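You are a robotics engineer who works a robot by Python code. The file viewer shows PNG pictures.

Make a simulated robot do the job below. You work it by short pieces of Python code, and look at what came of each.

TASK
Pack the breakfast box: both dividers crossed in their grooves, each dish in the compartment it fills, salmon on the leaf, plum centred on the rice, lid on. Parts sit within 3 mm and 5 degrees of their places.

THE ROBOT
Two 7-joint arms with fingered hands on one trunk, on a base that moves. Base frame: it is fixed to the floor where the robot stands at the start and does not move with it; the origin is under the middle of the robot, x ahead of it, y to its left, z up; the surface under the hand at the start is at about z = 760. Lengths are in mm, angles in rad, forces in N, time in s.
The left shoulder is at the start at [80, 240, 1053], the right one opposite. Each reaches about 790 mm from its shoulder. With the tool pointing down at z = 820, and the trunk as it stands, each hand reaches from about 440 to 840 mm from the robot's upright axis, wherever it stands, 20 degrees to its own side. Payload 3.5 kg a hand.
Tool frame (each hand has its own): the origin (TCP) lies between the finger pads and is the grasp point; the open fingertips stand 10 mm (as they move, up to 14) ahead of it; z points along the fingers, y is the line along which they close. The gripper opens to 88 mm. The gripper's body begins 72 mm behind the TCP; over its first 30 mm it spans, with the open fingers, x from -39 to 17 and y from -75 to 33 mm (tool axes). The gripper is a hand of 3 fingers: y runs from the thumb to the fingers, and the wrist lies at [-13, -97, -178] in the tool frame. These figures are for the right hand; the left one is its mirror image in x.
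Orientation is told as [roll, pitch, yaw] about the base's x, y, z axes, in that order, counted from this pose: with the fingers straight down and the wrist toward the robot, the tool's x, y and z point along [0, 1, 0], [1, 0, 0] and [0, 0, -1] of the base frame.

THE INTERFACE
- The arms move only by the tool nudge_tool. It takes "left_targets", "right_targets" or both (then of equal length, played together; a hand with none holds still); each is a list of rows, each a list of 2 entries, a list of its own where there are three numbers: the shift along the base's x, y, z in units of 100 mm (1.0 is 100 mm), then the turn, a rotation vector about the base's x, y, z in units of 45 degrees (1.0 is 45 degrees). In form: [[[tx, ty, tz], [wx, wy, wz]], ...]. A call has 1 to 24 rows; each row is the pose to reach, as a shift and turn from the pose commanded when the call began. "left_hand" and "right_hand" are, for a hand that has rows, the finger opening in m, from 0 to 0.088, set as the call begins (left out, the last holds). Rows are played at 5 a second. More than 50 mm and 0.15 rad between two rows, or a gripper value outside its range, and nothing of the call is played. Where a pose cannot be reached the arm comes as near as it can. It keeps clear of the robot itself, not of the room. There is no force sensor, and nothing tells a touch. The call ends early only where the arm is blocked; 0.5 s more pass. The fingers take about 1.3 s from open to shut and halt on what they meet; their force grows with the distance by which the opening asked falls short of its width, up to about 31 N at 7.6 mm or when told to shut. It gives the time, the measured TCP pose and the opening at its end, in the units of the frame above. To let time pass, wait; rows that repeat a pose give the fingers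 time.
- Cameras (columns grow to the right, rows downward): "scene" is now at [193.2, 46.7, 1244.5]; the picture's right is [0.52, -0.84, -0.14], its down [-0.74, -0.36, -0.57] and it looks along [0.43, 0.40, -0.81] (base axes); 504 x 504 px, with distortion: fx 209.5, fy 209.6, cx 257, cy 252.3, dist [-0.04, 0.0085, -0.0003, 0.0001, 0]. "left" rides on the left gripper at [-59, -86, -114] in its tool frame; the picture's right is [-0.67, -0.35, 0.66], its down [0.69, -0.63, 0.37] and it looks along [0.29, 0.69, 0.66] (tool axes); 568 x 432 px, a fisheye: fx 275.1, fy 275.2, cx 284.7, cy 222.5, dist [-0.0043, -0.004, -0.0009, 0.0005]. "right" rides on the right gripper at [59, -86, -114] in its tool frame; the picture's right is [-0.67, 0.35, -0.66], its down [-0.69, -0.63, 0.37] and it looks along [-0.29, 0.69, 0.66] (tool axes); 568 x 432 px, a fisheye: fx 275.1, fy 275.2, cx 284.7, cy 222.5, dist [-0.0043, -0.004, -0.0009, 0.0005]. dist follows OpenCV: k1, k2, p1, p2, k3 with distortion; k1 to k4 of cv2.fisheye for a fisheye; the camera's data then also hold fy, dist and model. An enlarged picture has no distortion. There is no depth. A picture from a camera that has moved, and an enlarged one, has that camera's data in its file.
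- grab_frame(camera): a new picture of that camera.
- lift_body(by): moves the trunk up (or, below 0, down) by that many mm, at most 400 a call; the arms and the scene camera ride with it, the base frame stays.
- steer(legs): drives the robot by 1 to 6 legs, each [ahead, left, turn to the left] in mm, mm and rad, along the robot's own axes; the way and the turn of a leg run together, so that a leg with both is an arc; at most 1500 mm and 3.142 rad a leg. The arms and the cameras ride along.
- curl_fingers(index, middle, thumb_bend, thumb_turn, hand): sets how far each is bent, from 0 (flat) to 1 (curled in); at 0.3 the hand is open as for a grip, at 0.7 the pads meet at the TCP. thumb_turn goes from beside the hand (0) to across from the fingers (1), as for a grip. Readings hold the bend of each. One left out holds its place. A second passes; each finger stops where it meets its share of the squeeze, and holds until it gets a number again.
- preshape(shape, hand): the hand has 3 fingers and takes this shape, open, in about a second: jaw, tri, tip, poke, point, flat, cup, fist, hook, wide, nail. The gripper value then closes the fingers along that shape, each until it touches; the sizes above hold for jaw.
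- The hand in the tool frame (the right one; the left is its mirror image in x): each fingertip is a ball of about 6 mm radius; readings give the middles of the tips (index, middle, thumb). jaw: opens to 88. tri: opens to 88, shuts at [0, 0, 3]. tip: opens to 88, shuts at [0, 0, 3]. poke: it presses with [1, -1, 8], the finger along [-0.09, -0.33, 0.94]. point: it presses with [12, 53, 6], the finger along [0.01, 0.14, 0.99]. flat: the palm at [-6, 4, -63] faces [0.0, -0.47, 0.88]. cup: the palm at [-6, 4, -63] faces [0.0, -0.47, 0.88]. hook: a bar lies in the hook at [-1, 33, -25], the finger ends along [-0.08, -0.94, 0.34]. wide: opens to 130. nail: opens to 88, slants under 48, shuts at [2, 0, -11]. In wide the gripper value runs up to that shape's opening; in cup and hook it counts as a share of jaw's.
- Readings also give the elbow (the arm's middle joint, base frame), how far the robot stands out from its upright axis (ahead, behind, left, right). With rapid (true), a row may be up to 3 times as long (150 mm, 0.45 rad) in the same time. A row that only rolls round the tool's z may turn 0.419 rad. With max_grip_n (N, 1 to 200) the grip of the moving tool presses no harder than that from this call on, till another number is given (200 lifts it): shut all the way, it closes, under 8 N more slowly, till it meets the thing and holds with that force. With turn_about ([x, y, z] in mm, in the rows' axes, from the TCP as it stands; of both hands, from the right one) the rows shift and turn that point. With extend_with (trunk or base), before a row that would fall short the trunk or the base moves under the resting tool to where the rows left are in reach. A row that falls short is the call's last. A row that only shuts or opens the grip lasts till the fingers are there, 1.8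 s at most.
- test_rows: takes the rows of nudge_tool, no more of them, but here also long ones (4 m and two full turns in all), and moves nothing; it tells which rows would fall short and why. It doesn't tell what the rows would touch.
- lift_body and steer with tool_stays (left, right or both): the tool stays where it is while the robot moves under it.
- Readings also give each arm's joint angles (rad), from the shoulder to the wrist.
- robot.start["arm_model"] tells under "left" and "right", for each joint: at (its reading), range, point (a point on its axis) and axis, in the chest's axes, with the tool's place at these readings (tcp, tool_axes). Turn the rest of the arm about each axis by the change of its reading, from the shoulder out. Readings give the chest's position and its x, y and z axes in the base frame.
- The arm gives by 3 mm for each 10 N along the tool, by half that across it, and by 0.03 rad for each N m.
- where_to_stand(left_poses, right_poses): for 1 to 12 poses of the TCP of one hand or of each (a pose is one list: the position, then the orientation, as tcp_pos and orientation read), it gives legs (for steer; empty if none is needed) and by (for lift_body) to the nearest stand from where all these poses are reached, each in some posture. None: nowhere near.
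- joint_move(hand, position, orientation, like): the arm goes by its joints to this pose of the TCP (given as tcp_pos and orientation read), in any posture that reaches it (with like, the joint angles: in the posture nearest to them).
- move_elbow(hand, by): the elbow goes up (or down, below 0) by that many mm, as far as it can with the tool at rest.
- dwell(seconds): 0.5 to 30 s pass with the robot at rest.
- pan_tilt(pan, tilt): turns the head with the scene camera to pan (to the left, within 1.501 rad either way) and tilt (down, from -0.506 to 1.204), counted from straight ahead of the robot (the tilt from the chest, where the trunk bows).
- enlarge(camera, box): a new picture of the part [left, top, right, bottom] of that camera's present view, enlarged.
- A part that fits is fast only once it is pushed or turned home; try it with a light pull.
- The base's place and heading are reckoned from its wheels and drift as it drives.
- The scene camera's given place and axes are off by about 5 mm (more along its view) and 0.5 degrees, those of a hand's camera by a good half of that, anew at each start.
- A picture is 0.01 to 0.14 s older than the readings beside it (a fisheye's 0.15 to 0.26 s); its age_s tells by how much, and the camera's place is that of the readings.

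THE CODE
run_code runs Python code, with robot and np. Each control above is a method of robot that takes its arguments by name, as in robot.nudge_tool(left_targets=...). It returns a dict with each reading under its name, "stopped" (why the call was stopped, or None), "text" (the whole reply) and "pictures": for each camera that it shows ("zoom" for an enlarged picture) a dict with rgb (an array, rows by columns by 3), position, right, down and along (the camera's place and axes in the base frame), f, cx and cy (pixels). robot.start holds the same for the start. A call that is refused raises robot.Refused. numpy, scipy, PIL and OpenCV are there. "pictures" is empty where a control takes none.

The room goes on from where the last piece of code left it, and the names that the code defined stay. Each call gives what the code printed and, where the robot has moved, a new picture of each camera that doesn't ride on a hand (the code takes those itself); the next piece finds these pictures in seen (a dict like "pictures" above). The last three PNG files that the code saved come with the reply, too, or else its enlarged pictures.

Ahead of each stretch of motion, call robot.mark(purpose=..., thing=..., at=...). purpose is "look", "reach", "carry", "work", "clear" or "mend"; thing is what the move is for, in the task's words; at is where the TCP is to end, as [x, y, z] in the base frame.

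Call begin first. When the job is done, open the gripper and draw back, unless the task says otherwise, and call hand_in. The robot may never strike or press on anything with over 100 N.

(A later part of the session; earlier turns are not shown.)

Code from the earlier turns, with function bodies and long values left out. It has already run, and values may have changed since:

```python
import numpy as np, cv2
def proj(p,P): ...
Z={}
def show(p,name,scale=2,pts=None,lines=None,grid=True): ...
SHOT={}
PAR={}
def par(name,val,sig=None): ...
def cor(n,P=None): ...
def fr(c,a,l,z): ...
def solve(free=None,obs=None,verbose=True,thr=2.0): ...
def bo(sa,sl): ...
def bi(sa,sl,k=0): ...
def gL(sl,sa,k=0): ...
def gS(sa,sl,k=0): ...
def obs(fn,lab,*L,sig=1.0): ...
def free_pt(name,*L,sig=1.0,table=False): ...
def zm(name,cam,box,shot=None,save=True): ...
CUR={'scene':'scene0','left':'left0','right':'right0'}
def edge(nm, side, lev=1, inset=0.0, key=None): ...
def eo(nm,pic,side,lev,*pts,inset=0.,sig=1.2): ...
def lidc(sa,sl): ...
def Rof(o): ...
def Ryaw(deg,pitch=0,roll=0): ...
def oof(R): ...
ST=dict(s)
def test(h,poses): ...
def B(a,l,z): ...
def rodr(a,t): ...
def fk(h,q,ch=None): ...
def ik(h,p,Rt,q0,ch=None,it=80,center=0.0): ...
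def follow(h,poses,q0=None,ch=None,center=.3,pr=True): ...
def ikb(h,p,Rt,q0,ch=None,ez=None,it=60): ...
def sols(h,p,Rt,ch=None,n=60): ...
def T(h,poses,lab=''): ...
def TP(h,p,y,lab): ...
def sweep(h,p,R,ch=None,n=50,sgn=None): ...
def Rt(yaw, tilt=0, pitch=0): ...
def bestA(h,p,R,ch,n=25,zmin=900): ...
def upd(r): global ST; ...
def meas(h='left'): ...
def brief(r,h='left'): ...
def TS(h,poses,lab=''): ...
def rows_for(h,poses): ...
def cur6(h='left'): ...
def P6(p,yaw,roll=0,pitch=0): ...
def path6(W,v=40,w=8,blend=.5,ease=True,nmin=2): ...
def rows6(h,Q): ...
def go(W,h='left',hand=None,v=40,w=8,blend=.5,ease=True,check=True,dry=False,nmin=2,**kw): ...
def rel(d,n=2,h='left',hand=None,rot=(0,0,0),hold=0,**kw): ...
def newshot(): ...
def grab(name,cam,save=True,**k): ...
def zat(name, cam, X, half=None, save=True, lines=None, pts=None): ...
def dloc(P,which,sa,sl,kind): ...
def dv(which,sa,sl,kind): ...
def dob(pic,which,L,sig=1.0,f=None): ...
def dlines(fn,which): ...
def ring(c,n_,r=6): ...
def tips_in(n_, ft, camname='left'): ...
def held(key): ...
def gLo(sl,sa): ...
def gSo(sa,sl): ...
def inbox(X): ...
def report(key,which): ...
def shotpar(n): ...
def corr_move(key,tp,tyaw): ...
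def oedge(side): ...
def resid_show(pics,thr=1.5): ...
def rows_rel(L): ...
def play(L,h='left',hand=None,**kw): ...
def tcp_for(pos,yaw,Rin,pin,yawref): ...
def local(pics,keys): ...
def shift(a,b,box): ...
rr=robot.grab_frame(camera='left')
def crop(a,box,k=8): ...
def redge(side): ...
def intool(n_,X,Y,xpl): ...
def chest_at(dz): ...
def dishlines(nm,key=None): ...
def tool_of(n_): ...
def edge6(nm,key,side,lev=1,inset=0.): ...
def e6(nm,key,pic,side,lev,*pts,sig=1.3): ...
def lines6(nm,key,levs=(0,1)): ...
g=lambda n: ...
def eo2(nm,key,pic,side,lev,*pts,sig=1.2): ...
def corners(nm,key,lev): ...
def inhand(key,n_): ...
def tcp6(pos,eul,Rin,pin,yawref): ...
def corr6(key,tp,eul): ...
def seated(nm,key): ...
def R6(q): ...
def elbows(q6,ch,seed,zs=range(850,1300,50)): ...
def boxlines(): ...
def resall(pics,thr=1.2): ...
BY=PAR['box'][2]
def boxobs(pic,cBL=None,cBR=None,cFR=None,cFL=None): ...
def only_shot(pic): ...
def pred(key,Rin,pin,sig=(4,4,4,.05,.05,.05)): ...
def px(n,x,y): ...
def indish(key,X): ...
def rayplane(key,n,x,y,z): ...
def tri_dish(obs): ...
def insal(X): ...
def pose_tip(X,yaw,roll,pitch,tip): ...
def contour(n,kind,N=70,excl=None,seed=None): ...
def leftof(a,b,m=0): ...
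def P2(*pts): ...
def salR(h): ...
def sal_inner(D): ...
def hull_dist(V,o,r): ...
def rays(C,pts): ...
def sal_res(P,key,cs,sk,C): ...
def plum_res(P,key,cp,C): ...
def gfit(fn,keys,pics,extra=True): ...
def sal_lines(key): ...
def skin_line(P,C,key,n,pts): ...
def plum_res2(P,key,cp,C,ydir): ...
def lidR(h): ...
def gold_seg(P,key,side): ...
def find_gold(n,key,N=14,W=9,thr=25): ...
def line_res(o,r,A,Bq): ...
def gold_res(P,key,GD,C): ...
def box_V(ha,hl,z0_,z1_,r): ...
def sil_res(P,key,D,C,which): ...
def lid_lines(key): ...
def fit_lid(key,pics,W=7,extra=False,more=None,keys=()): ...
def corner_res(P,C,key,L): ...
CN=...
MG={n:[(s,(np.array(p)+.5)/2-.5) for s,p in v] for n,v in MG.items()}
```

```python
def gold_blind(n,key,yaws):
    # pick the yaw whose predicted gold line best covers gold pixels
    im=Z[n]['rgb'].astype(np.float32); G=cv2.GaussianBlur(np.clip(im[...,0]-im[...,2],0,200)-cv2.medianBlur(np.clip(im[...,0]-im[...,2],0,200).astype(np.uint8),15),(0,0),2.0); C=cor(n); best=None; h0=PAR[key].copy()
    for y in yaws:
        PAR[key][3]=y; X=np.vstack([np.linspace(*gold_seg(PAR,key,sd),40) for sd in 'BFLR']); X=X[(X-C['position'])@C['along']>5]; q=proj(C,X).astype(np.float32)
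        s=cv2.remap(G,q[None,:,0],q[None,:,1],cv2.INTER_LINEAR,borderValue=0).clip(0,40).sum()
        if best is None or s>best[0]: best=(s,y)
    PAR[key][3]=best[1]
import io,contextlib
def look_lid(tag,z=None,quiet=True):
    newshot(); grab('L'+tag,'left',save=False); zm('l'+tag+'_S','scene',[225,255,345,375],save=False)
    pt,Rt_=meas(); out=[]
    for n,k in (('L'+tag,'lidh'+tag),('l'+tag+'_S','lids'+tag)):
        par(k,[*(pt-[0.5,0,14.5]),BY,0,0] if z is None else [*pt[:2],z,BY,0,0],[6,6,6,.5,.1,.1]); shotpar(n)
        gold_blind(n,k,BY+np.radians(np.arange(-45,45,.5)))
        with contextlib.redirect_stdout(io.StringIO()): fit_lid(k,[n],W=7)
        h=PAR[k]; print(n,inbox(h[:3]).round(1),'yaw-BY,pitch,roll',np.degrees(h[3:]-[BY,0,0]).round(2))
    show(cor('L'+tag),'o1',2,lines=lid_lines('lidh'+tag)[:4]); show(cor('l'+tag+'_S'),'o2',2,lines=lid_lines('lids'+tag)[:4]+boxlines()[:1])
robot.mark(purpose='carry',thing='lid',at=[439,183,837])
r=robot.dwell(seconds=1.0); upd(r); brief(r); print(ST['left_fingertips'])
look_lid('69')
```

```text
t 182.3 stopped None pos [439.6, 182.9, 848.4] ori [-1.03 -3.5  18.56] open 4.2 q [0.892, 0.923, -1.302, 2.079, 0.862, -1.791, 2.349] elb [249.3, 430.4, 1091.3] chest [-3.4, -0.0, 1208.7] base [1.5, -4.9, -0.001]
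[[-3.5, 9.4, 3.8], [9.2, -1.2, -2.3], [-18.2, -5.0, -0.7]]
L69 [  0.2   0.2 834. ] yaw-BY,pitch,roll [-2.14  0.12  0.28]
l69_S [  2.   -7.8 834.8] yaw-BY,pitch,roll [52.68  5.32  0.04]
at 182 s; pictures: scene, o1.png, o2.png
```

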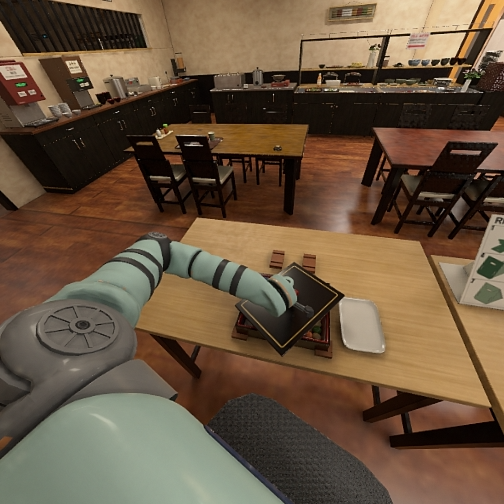

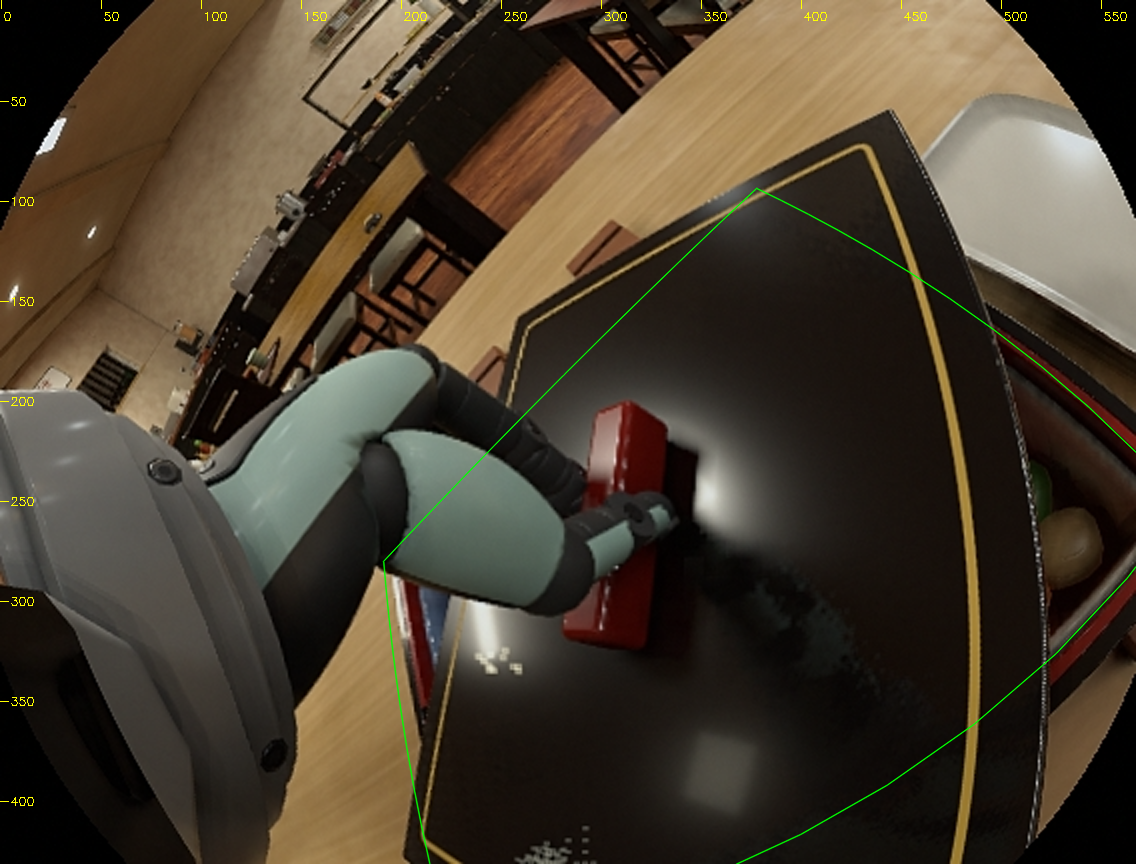

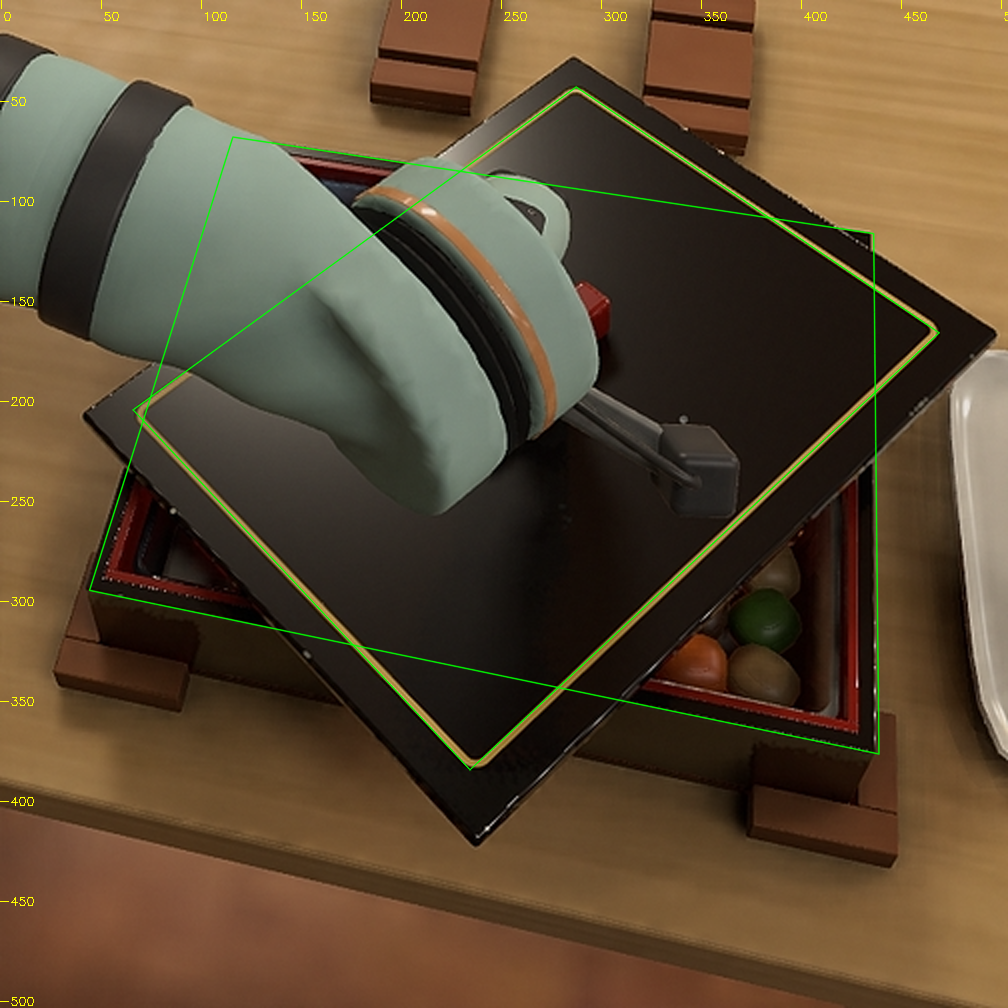

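```python
par('lidh69',PAR['lids69'].copy(),[10,10,10,.3,.2,.2])
CN69=[('L69',864,147,-1,-1),('L69',526,327,1,-1),('L69',424,838,1,1)]
# corners named in the lid's own frame: find which naming fits
import itertools
for names in ([(-1,-1),(1,-1),(1,1)],[(1,-1),(1,1),(-1,1)]):
    par('lidh69',PAR['lids69'].copy(),[10,10,10,.3,.2,.2])
    gfit(lambda P,C: corner_res(P,C,'lidh69',[(n,x,y,*s) for (n,x,y,_,_),s in zip(CN69,names)]),['lidh69'],['L69'],extra=False)
    if abs(PAR['lidh69'][3]-PAR['lids69'][3])<.4: break
fit_lid('lidh69',['L69'],W=7)
for k in ('lidh69','lids69'):
    h=PAR[k]; print(k,inbox(h[:3]).round(1),np.degrees(h[3:]-[BY,0,0]).round(2),[round(float((h[:3]+lidR(h)@np.array([sa*106,sl*136,-7]))[2]),1) for sa in(1,-1) for sl in (1,-1)])
print(ST['left_bend'])
show(cor('L69'),'o1',2,lines=lid_lines('lidh69'))
zm('l69_T','left',[250,185,390,335],save=False); show(cor('l69_T'),'l69_T',2)
```

```text
lidh69 [445.169, 174.653, 834.819, 1.272, 0.082, -0.007] [4.5, 4.7, 1.78, 0.04, 0.03, 0.03]
sh_left69 [-0.009, 0.02, -0.004, -0.0, -0.0, 0.0] [1.0, 1.0, 1.0, 0.0, 0.0, 0.0]
cost 0.04818420260197609 21
{'L69': 25}
lidh69 [445.335, 174.808, 835.646, 1.271, 0.092, 0.0] [1.2, 1.05, 1.05, 0.0, 0.0, 0.0]
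sh_left69 [-0.002, 0.024, -0.001, -0.0, -0.0, 0.0] [1.0, 1.0, 1.0, 0.0, 0.0, 0.0]
cost 0.40331447953373356 37
lidh69 [445.368, 174.798, 835.633, 1.271, 0.092, 0.0] [1.2, 1.05, 1.05, 0.0, 0.0, 0.0]
sh_left69 [-0.002, 0.024, -0.001, -0.0, -0.0, 0.0] [1.0, 1.0, 1.0, 0.0, 0.0, 0.0]
cost 0.39501695314516816 37
deg [72.81  5.28  0.01]
lidh69 [  3.5  -9.6 835.6] [53.44  5.28  0.01] [818.9, 818.9, 838.4, 838.4]
lids69 [  2.   -7.8 834.8] [52.68  5.32  0.04] [818.1, 817.9, 837.8, 837.6]
[0.66, 0.74, 0.67, 0.91]
at 182 s; pictures: o1.png, l69_T.png
```

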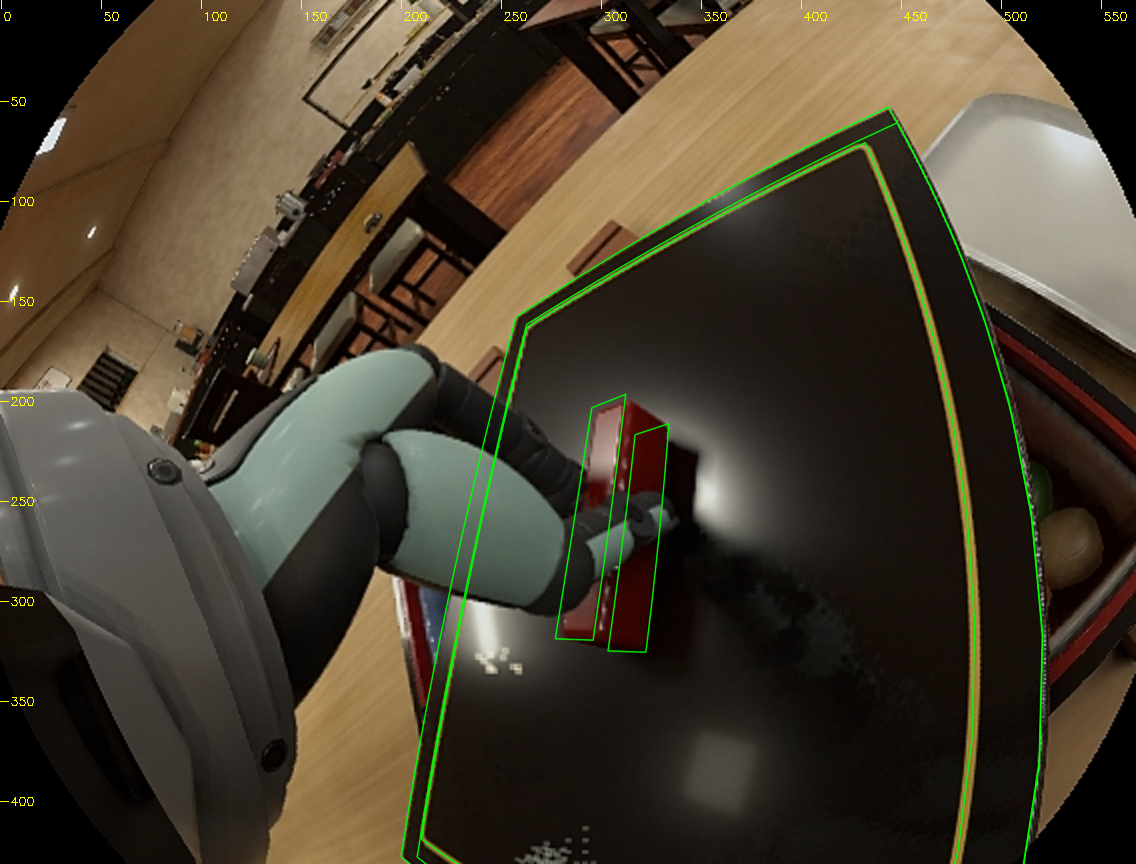

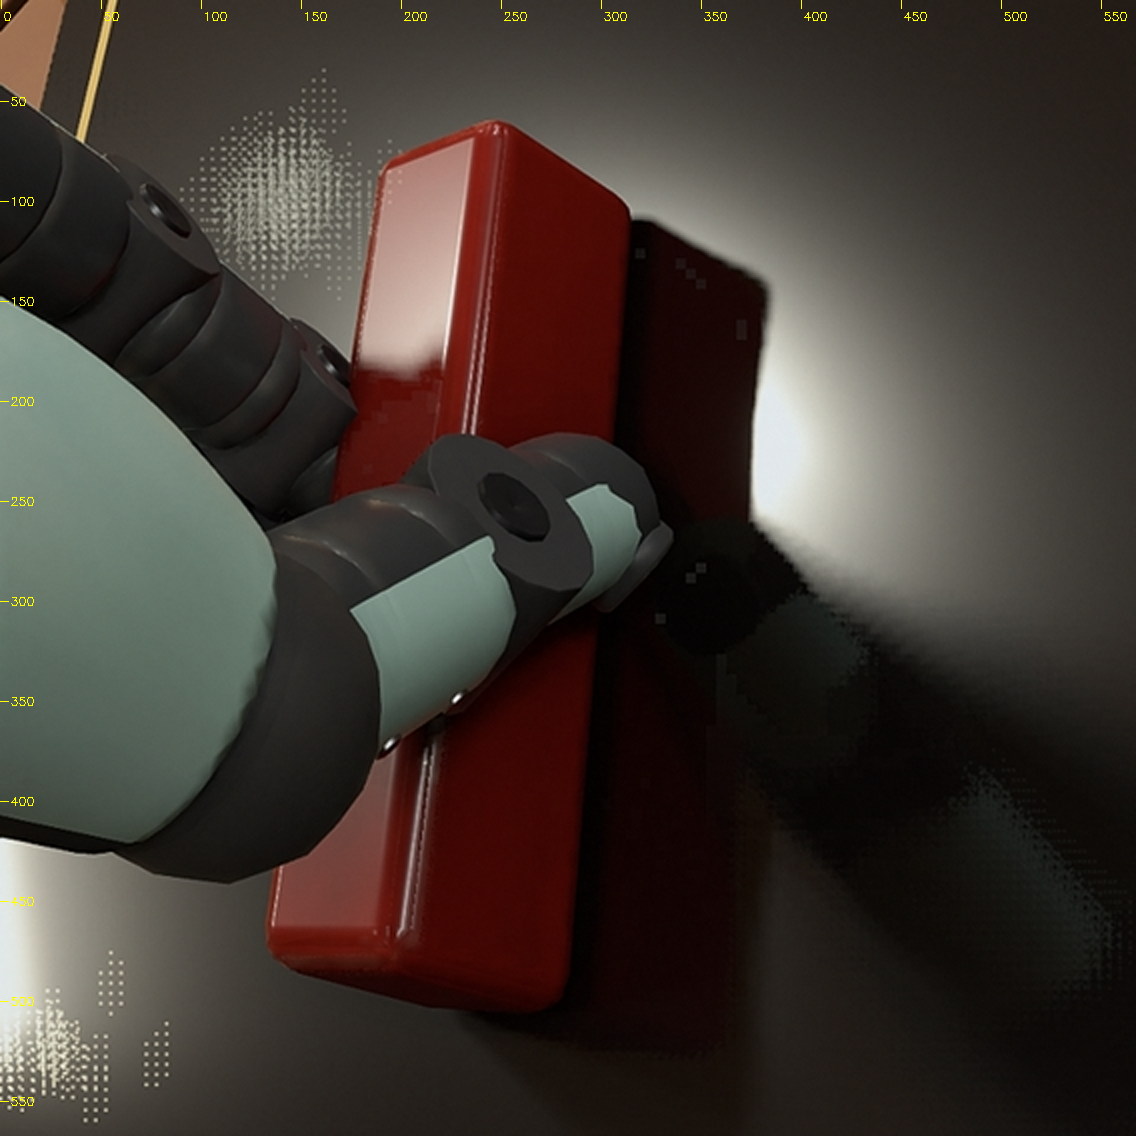

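```python
import inspect
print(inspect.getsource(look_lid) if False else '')
r=robot.grab_frame(camera='left')
p=r['pictures']['left']
from PIL import Image
Image.fromarray(p['rgb']).resize((1136,864),Image.LANCZOS).save('/tmp/h70.png')
print({k:v for k,v in r.items() if k not in('pictures','text')})
r2=robot.enlarge(camera='scene',box=[215,245,355,385])
Image.fromarray(r2['pictures']['zoom']['rgb']).save('/tmp/s70.png')
print(r2['text'][:1500])
```

```text
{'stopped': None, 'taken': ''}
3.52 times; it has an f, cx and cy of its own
at 182 s; pictures: h70.png, s70.png
```

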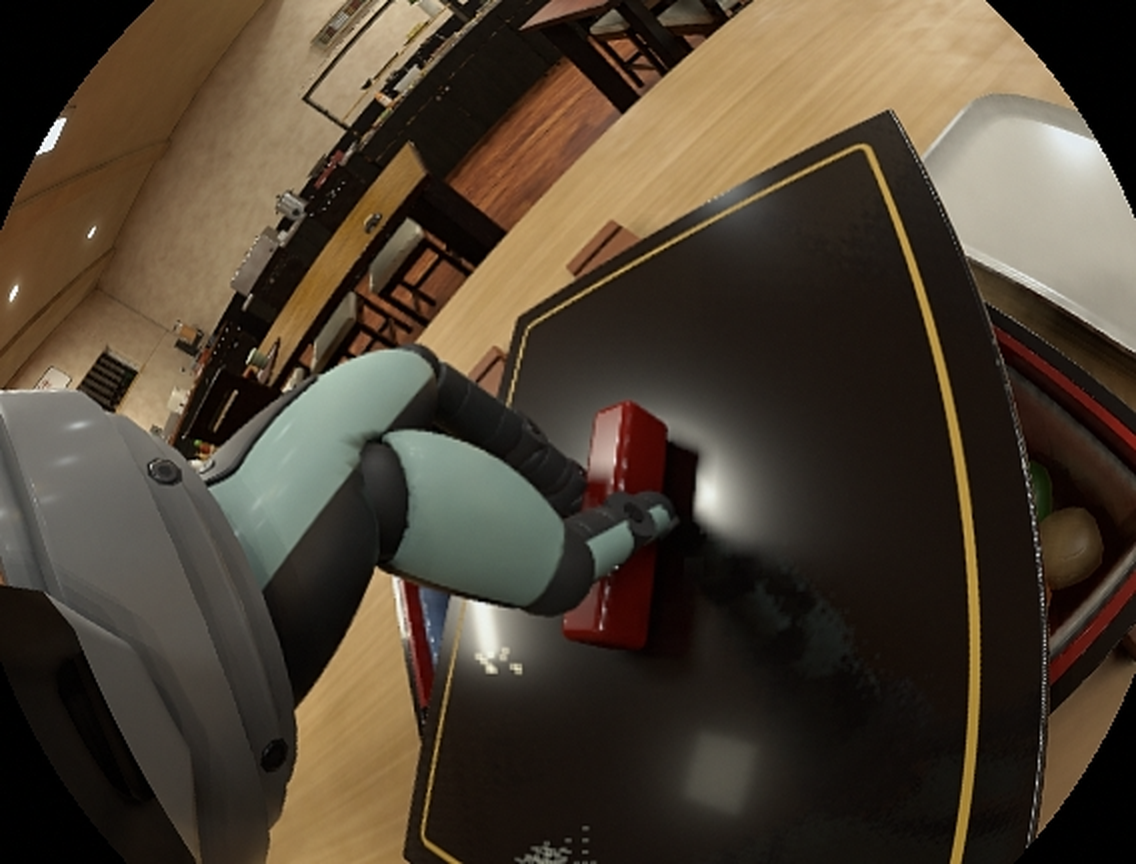

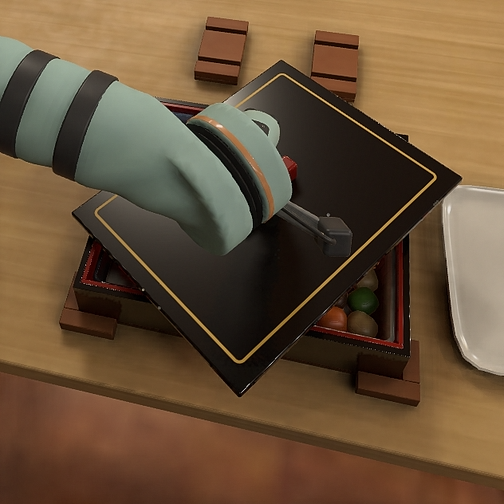

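```python
import contextlib, io
def look_lid2(tag,prior,span=60):
    newshot()
    grab('L'+tag,'left',save=False); zm('l'+tag+'_S','scene',[215,245,355,385],save=False)
    out={}
    for key,n in (('lids'+tag,'l'+tag+'_S'),('lidh'+tag,'L'+tag)):
        p0=np.array(prior,float).copy()
        par(key,p0); PAR[key]=p0.copy()
        try:
            shotpar(n) if False else None
        except Exception as e: pass
        out[key]=n
    return out
robot.mark(purpose='mend',thing='lid',at=[440,183,848])
r=robot.dwell(seconds=0.6); upd(r); brief(r)
print(r['left_fingertips'],r['left_bend'],r['left_opening'])
o=look_lid2('70',PAR['lids69'])
show(Z['L70'],'L70',2); show(Z['l70_S'],'l70_S',2)
```

```text
t 182.9 stopped None pos [439.4, 182.9, 848.3] ori [-1.09 -3.44 18.79] open 3.8 q [0.892, 0.923, -1.302, 2.079, 0.862, -1.789, 2.351] elb [249.3, 430.4, 1091.3] chest [-3.4, -0.0, 1208.7] base [1.5, -4.9, -0.001]
[[-3.0, 11.0, 4.0], [9.9, 0.0, -1.5], [-15.1, -7.1, 0.0]] [0.64, 0.73, 0.67, 0.93] 3.8
at 183 s; pictures: scene, L70.png, l70_S.png
```

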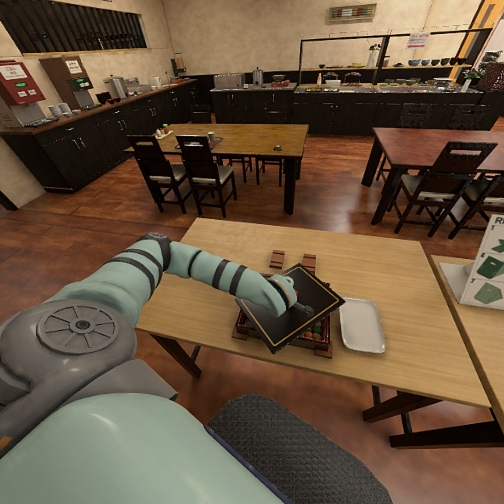

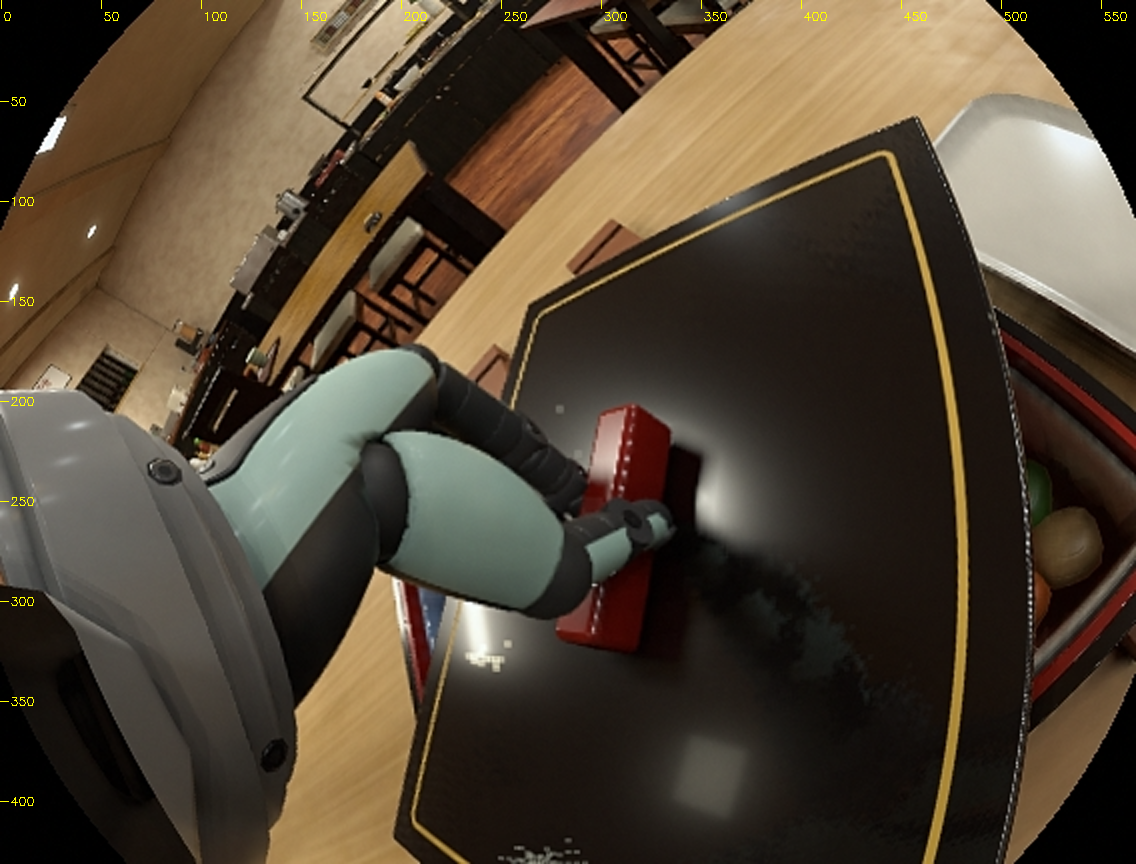

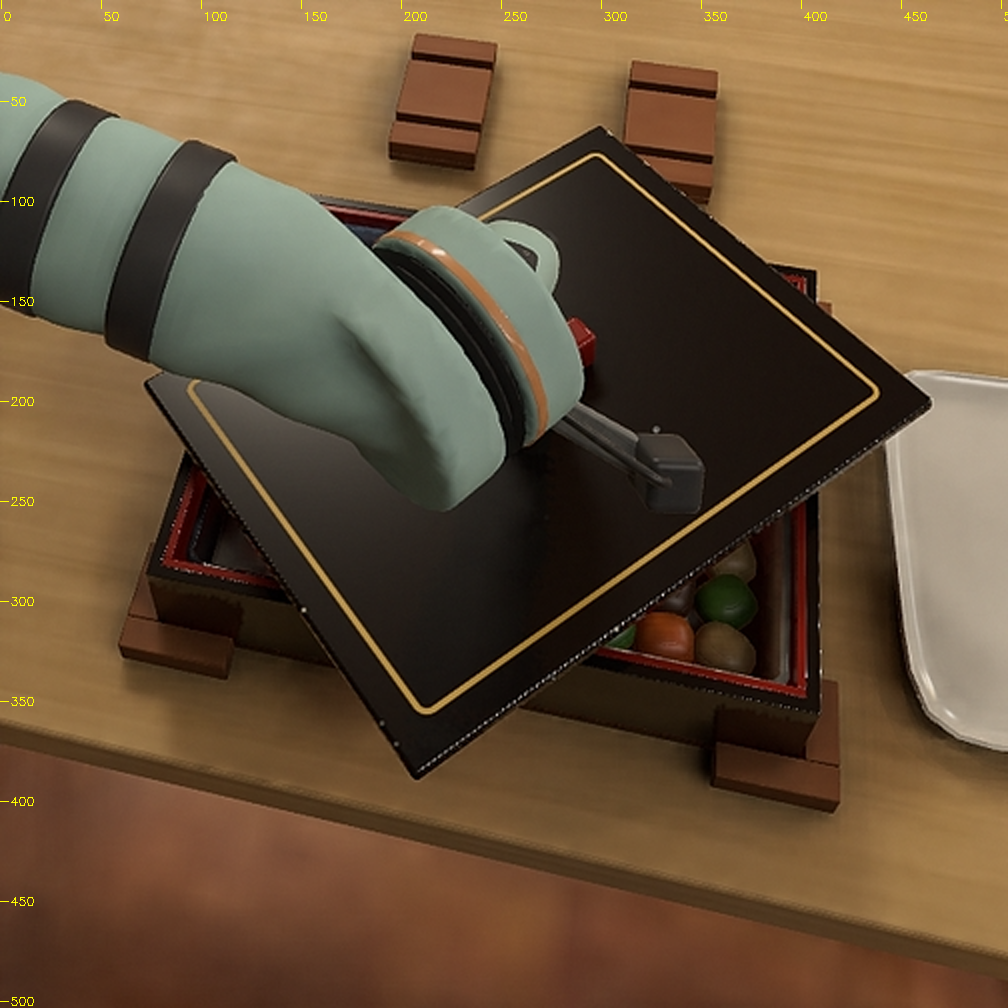

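```python
def fit2(tag,prior,span=20,quiet=True):
    res={}
    for key,n in (('lids'+tag,'l'+tag+'_S'),('lidh'+tag,'L'+tag)):
        PAR[key]=np.array(prior,float).copy()
        try:
            shotpar(SHOT[n])
        except Exception as e:
            try: shotpar(n)
            except Exception as e2: print('shotpar',e,e2)
        try:
            g=gold_blind(n,key,prior[3]+np.radians(np.arange(-span,span+.1,1.0)))
            if not quiet: print('blind',g,PAR[key])
            with contextlib.redirect_stdout(io.StringIO() if quiet else __import__('sys').stdout):
                for W in (14,9,5,4): fit_lid(key,[n],W=W)
        except Exception as e:
            print(key,'fail',repr(e))
        h=PAR[key]
        print(key,'box',np.round(inbox(h[:3]),1),'z %.1f'%h[2],'yaw-BY %.1f pitch %.1f roll %.1f'%(np.degrees(h[3]-BY),np.degrees(h[4]),np.degrees(h[5])))
        show(cor(n),n,2,lines=lid_lines(key))
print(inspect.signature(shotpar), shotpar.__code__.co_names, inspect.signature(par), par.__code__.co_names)
fit2('70',PAR['lids69'],quiet=False)
```

```text
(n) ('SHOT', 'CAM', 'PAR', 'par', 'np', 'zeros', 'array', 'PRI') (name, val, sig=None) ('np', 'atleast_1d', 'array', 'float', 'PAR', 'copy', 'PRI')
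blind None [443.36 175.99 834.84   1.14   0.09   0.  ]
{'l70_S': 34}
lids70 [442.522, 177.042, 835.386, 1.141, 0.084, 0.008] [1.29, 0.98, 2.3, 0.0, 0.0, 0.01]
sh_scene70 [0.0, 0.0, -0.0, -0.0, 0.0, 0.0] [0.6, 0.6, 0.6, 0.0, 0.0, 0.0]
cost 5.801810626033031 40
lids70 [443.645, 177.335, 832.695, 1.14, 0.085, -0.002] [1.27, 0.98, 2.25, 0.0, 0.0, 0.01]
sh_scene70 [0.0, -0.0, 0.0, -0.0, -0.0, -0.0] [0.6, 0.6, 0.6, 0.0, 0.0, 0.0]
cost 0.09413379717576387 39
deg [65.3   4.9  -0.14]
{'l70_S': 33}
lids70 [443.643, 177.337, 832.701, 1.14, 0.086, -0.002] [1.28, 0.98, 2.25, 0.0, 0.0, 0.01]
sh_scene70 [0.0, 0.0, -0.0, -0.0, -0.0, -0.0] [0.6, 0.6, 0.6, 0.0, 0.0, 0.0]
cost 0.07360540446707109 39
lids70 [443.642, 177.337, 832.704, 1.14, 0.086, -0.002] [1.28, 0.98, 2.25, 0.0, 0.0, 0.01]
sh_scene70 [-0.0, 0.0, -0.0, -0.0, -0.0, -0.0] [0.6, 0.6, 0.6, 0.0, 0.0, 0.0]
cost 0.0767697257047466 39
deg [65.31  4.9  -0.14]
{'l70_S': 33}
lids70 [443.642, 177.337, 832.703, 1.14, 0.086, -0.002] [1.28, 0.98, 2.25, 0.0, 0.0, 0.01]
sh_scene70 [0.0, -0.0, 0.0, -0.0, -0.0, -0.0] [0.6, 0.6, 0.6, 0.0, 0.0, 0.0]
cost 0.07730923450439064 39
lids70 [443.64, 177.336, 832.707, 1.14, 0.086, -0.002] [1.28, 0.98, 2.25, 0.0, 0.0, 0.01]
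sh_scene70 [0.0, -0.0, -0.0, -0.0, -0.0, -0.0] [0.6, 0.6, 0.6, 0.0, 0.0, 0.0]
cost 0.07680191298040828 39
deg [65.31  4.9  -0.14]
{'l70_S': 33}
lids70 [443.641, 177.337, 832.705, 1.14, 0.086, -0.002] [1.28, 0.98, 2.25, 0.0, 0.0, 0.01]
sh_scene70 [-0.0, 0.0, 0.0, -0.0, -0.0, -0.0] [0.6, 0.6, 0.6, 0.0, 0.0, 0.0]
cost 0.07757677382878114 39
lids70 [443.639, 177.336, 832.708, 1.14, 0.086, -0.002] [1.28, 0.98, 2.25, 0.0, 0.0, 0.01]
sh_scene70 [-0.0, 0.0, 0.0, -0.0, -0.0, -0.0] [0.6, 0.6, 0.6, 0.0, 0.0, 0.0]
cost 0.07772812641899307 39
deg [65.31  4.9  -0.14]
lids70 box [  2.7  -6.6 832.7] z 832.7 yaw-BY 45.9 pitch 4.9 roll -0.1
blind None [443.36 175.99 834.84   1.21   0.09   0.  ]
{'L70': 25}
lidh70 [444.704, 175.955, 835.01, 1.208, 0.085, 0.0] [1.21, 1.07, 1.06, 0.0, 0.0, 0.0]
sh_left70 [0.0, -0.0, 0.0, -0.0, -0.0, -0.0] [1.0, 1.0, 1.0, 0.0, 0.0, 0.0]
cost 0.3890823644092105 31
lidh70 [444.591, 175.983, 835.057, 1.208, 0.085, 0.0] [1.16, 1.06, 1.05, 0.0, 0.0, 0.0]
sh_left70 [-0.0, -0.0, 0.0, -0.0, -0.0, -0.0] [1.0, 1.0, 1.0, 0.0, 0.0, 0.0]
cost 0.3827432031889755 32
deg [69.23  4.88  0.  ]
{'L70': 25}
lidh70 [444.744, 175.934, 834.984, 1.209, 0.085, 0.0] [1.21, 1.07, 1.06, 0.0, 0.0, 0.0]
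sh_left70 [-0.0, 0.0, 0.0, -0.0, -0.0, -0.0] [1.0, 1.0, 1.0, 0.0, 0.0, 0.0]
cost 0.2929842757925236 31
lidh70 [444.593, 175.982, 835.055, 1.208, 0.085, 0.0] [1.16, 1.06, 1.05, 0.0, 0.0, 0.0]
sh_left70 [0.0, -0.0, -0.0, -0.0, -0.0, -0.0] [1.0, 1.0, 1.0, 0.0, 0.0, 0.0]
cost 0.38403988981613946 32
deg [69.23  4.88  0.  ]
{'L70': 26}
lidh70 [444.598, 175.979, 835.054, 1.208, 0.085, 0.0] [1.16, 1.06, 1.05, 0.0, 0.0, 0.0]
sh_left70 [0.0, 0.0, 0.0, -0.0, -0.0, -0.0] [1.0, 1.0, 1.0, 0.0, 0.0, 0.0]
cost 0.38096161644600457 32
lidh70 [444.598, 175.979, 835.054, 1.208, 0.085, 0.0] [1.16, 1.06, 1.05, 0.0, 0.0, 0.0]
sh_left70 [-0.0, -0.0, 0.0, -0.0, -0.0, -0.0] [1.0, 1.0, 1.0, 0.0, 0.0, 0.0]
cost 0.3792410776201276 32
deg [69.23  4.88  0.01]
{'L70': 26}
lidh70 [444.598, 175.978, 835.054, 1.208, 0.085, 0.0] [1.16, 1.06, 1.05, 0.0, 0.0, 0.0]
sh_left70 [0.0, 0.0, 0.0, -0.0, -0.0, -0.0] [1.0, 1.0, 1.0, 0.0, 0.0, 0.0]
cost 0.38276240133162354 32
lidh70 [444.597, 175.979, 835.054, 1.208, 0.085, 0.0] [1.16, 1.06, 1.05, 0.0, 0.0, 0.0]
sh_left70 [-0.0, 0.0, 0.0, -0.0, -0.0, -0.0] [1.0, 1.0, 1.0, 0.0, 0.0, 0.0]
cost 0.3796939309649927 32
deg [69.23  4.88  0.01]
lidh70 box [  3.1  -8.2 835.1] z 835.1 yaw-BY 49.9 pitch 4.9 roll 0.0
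at 183 s; pictures: l70_S.png, L70.png
```

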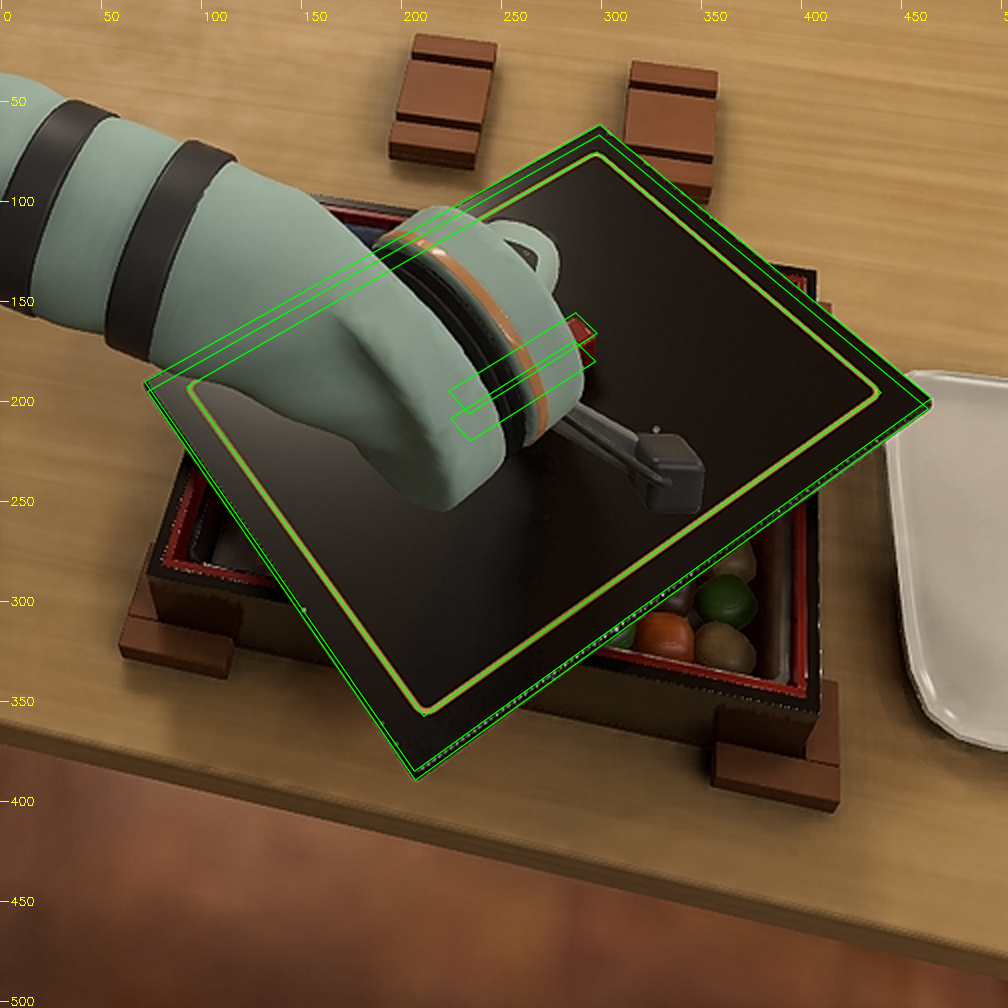

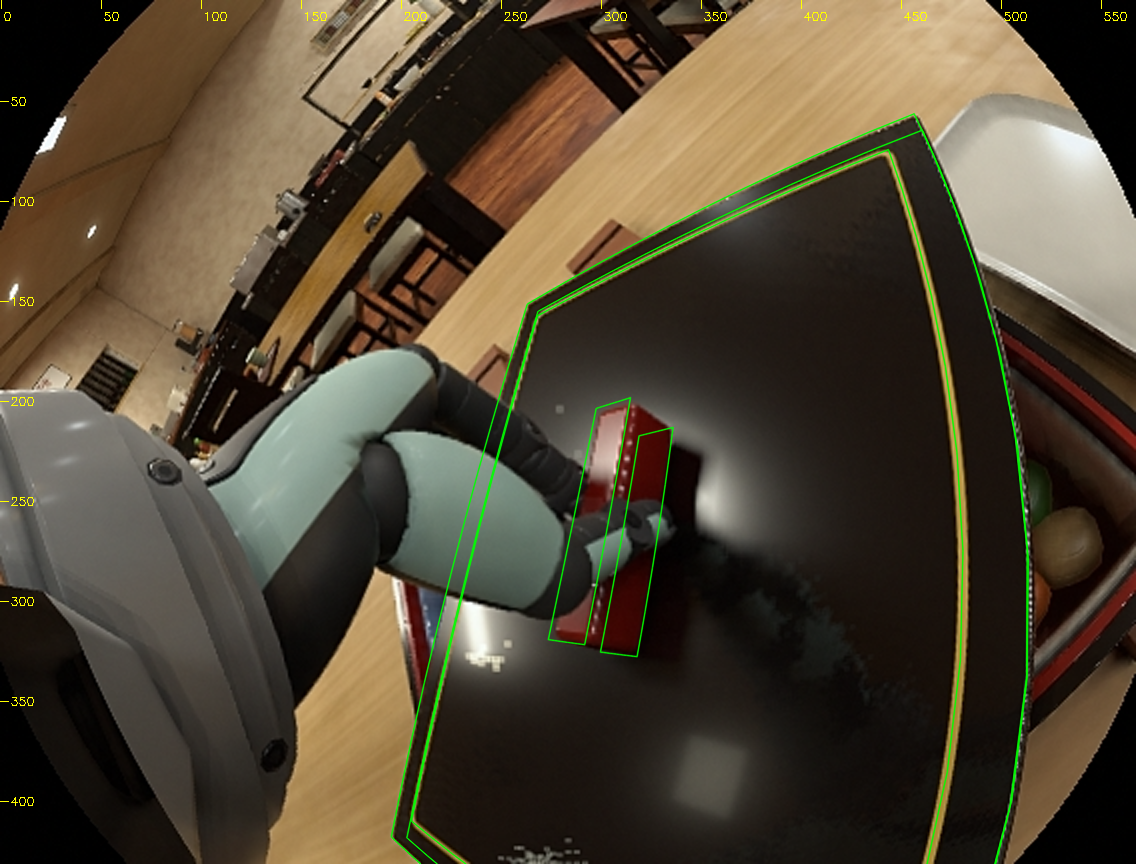

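```python
robot.mark(purpose='mend',thing='lid',at=[440,183,837])
play([([0,0,-3],[0,0,0]),([0,0,-6.5],[0,0,0]),([0,0,-9.5],[0,0,0]),([0,0,-11.5],[0,0,0])])
print(ST['left_fingertips'],ST['left_bend'],ST['left_opening'])
pr=PAR['lids70'].copy(); pr[2]=826; pr[4]=0.02; pr[3]=BY+np.radians(25)
o=look_lid2('71',pr); fit2('71',pr,span=60)
```

```text
t 184.2 stopped None pos [438.9, 183.0, 840.1] ori [-1.32 -3.38 19.08] open 7.4 q [0.88, 0.909, -1.306, 2.054, 0.84, -1.777, 2.349] elb [249.8, 429.5, 1082.7] chest [-4.2, -0.5, 1208.1] base [1.5, -4.9, -0.001]
[[-5.8, 6.6, 2.4], [9.4, 8.2, 2.0], [5.2, -14.8, 1.4]] [0.7, 0.7, 0.63, 1.0] 7.4
lids71 box [ -1.1  -0.3 825.5] z 825.5 yaw-BY -3.4 pitch 0.4 roll -0.0
lidh71 box [ -0.2  -1.6 828.4] z 828.4 yaw-BY -3.3 pitch -0.0 roll 0.1
at 184 s; pictures: scene, l71_S.png, L71.png
```

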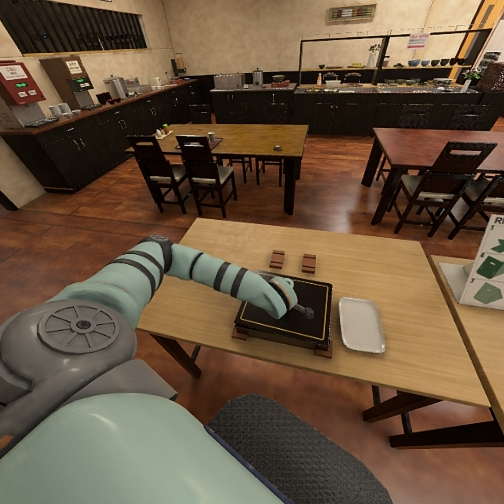

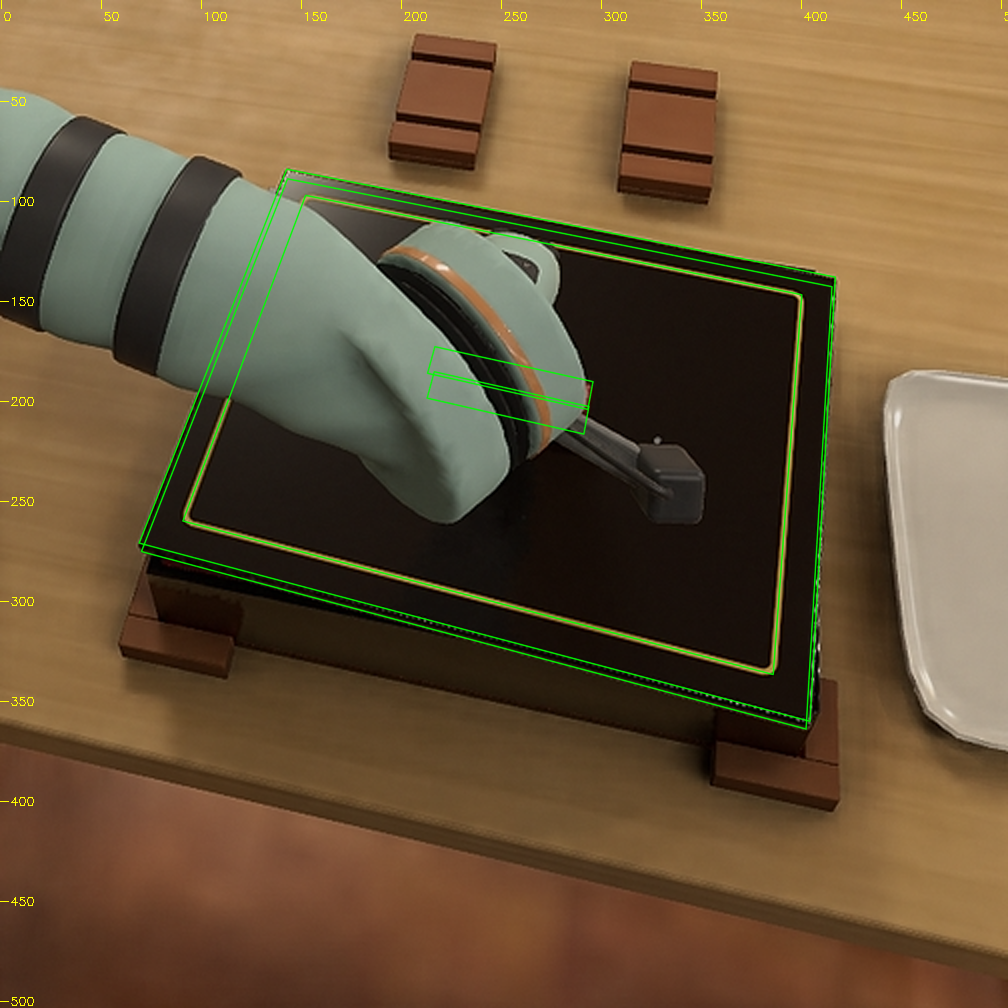

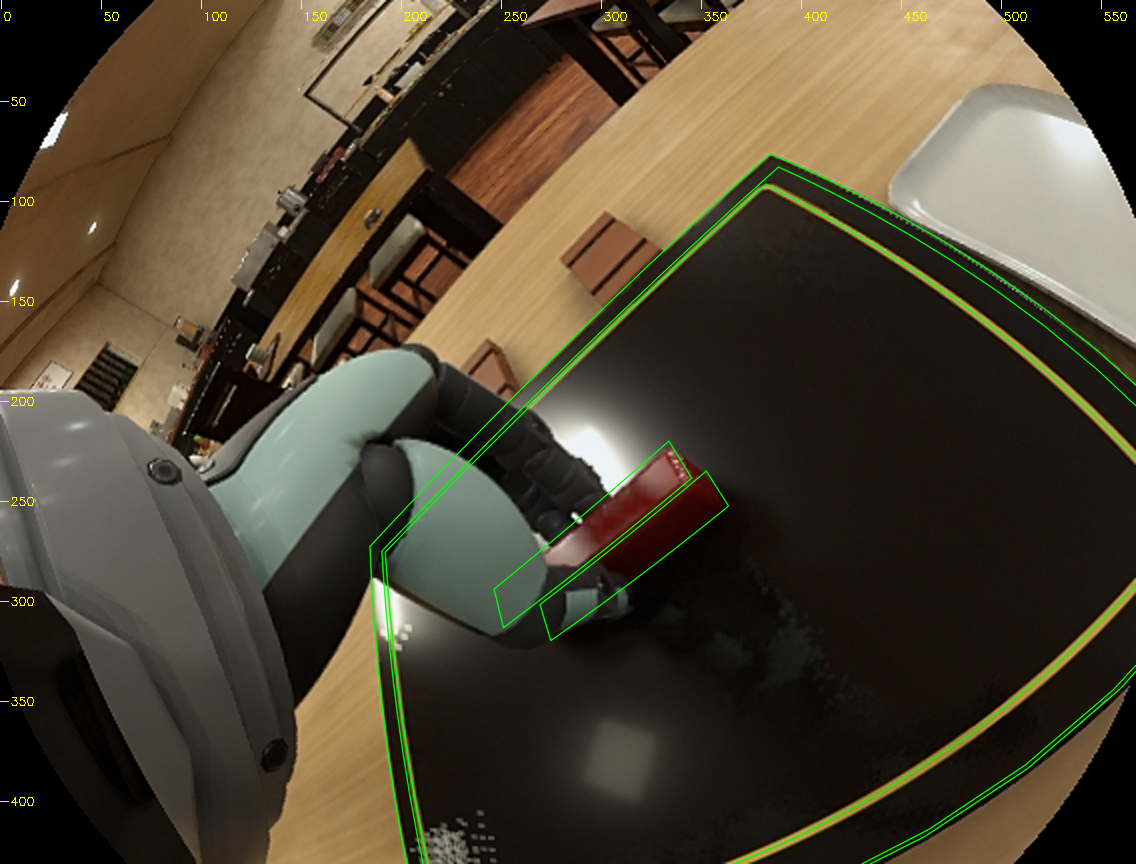

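```python
robot.mark(purpose='mend',thing='lid',at=[439,183,843])
play([([0,0,1.5],[0,0,0]),([0,0,2.5],[0,0,0]),([0,0,3.2],[0,0,0]),([0,0,3.8],[0,0,0]),([0,0,4.6],[0,0,0]),([0,0,5.4],[0,0,0]),([0,0,6.2],[0,0,0])],hand=0,max_grip_n=9)
print(ST['left_fingertips'],ST['left_bend'],ST['left_opening'])
pr=PAR['lidh71'].copy(); pr[2]=830
o=look_lid2('72',pr); fit2('72',pr,span=25)
```

```text
t 186.0 stopped None pos [438.9, 183.7, 843.6] ori [-1.32 -3.32 18.62] open 8.8 q [0.88, 0.918, -1.302, 2.068, 0.845, -1.777, 2.344] elb [248.0, 433.3, 1085.2] chest [-2.8, 1.0, 1208.2] base [1.5, -4.9, -0.001]
[[-5.7, 8.2, 3.9], [10.5, 7.8, 2.1], [2.2, -16.5, 2.9]] [0.67, 0.69, 0.63, 1.0] 8.8
lids72 box [ -1.7  -0.4 826.6] z 826.6 yaw-BY 0.2 pitch -0.5 roll 0.6
lidh72 box [ -1.2  -1.3 829.2] z 829.2 yaw-BY 0.2 pitch -0.5 roll 0.7
at 186 s; pictures: scene, l72_S.png, L72.png
```

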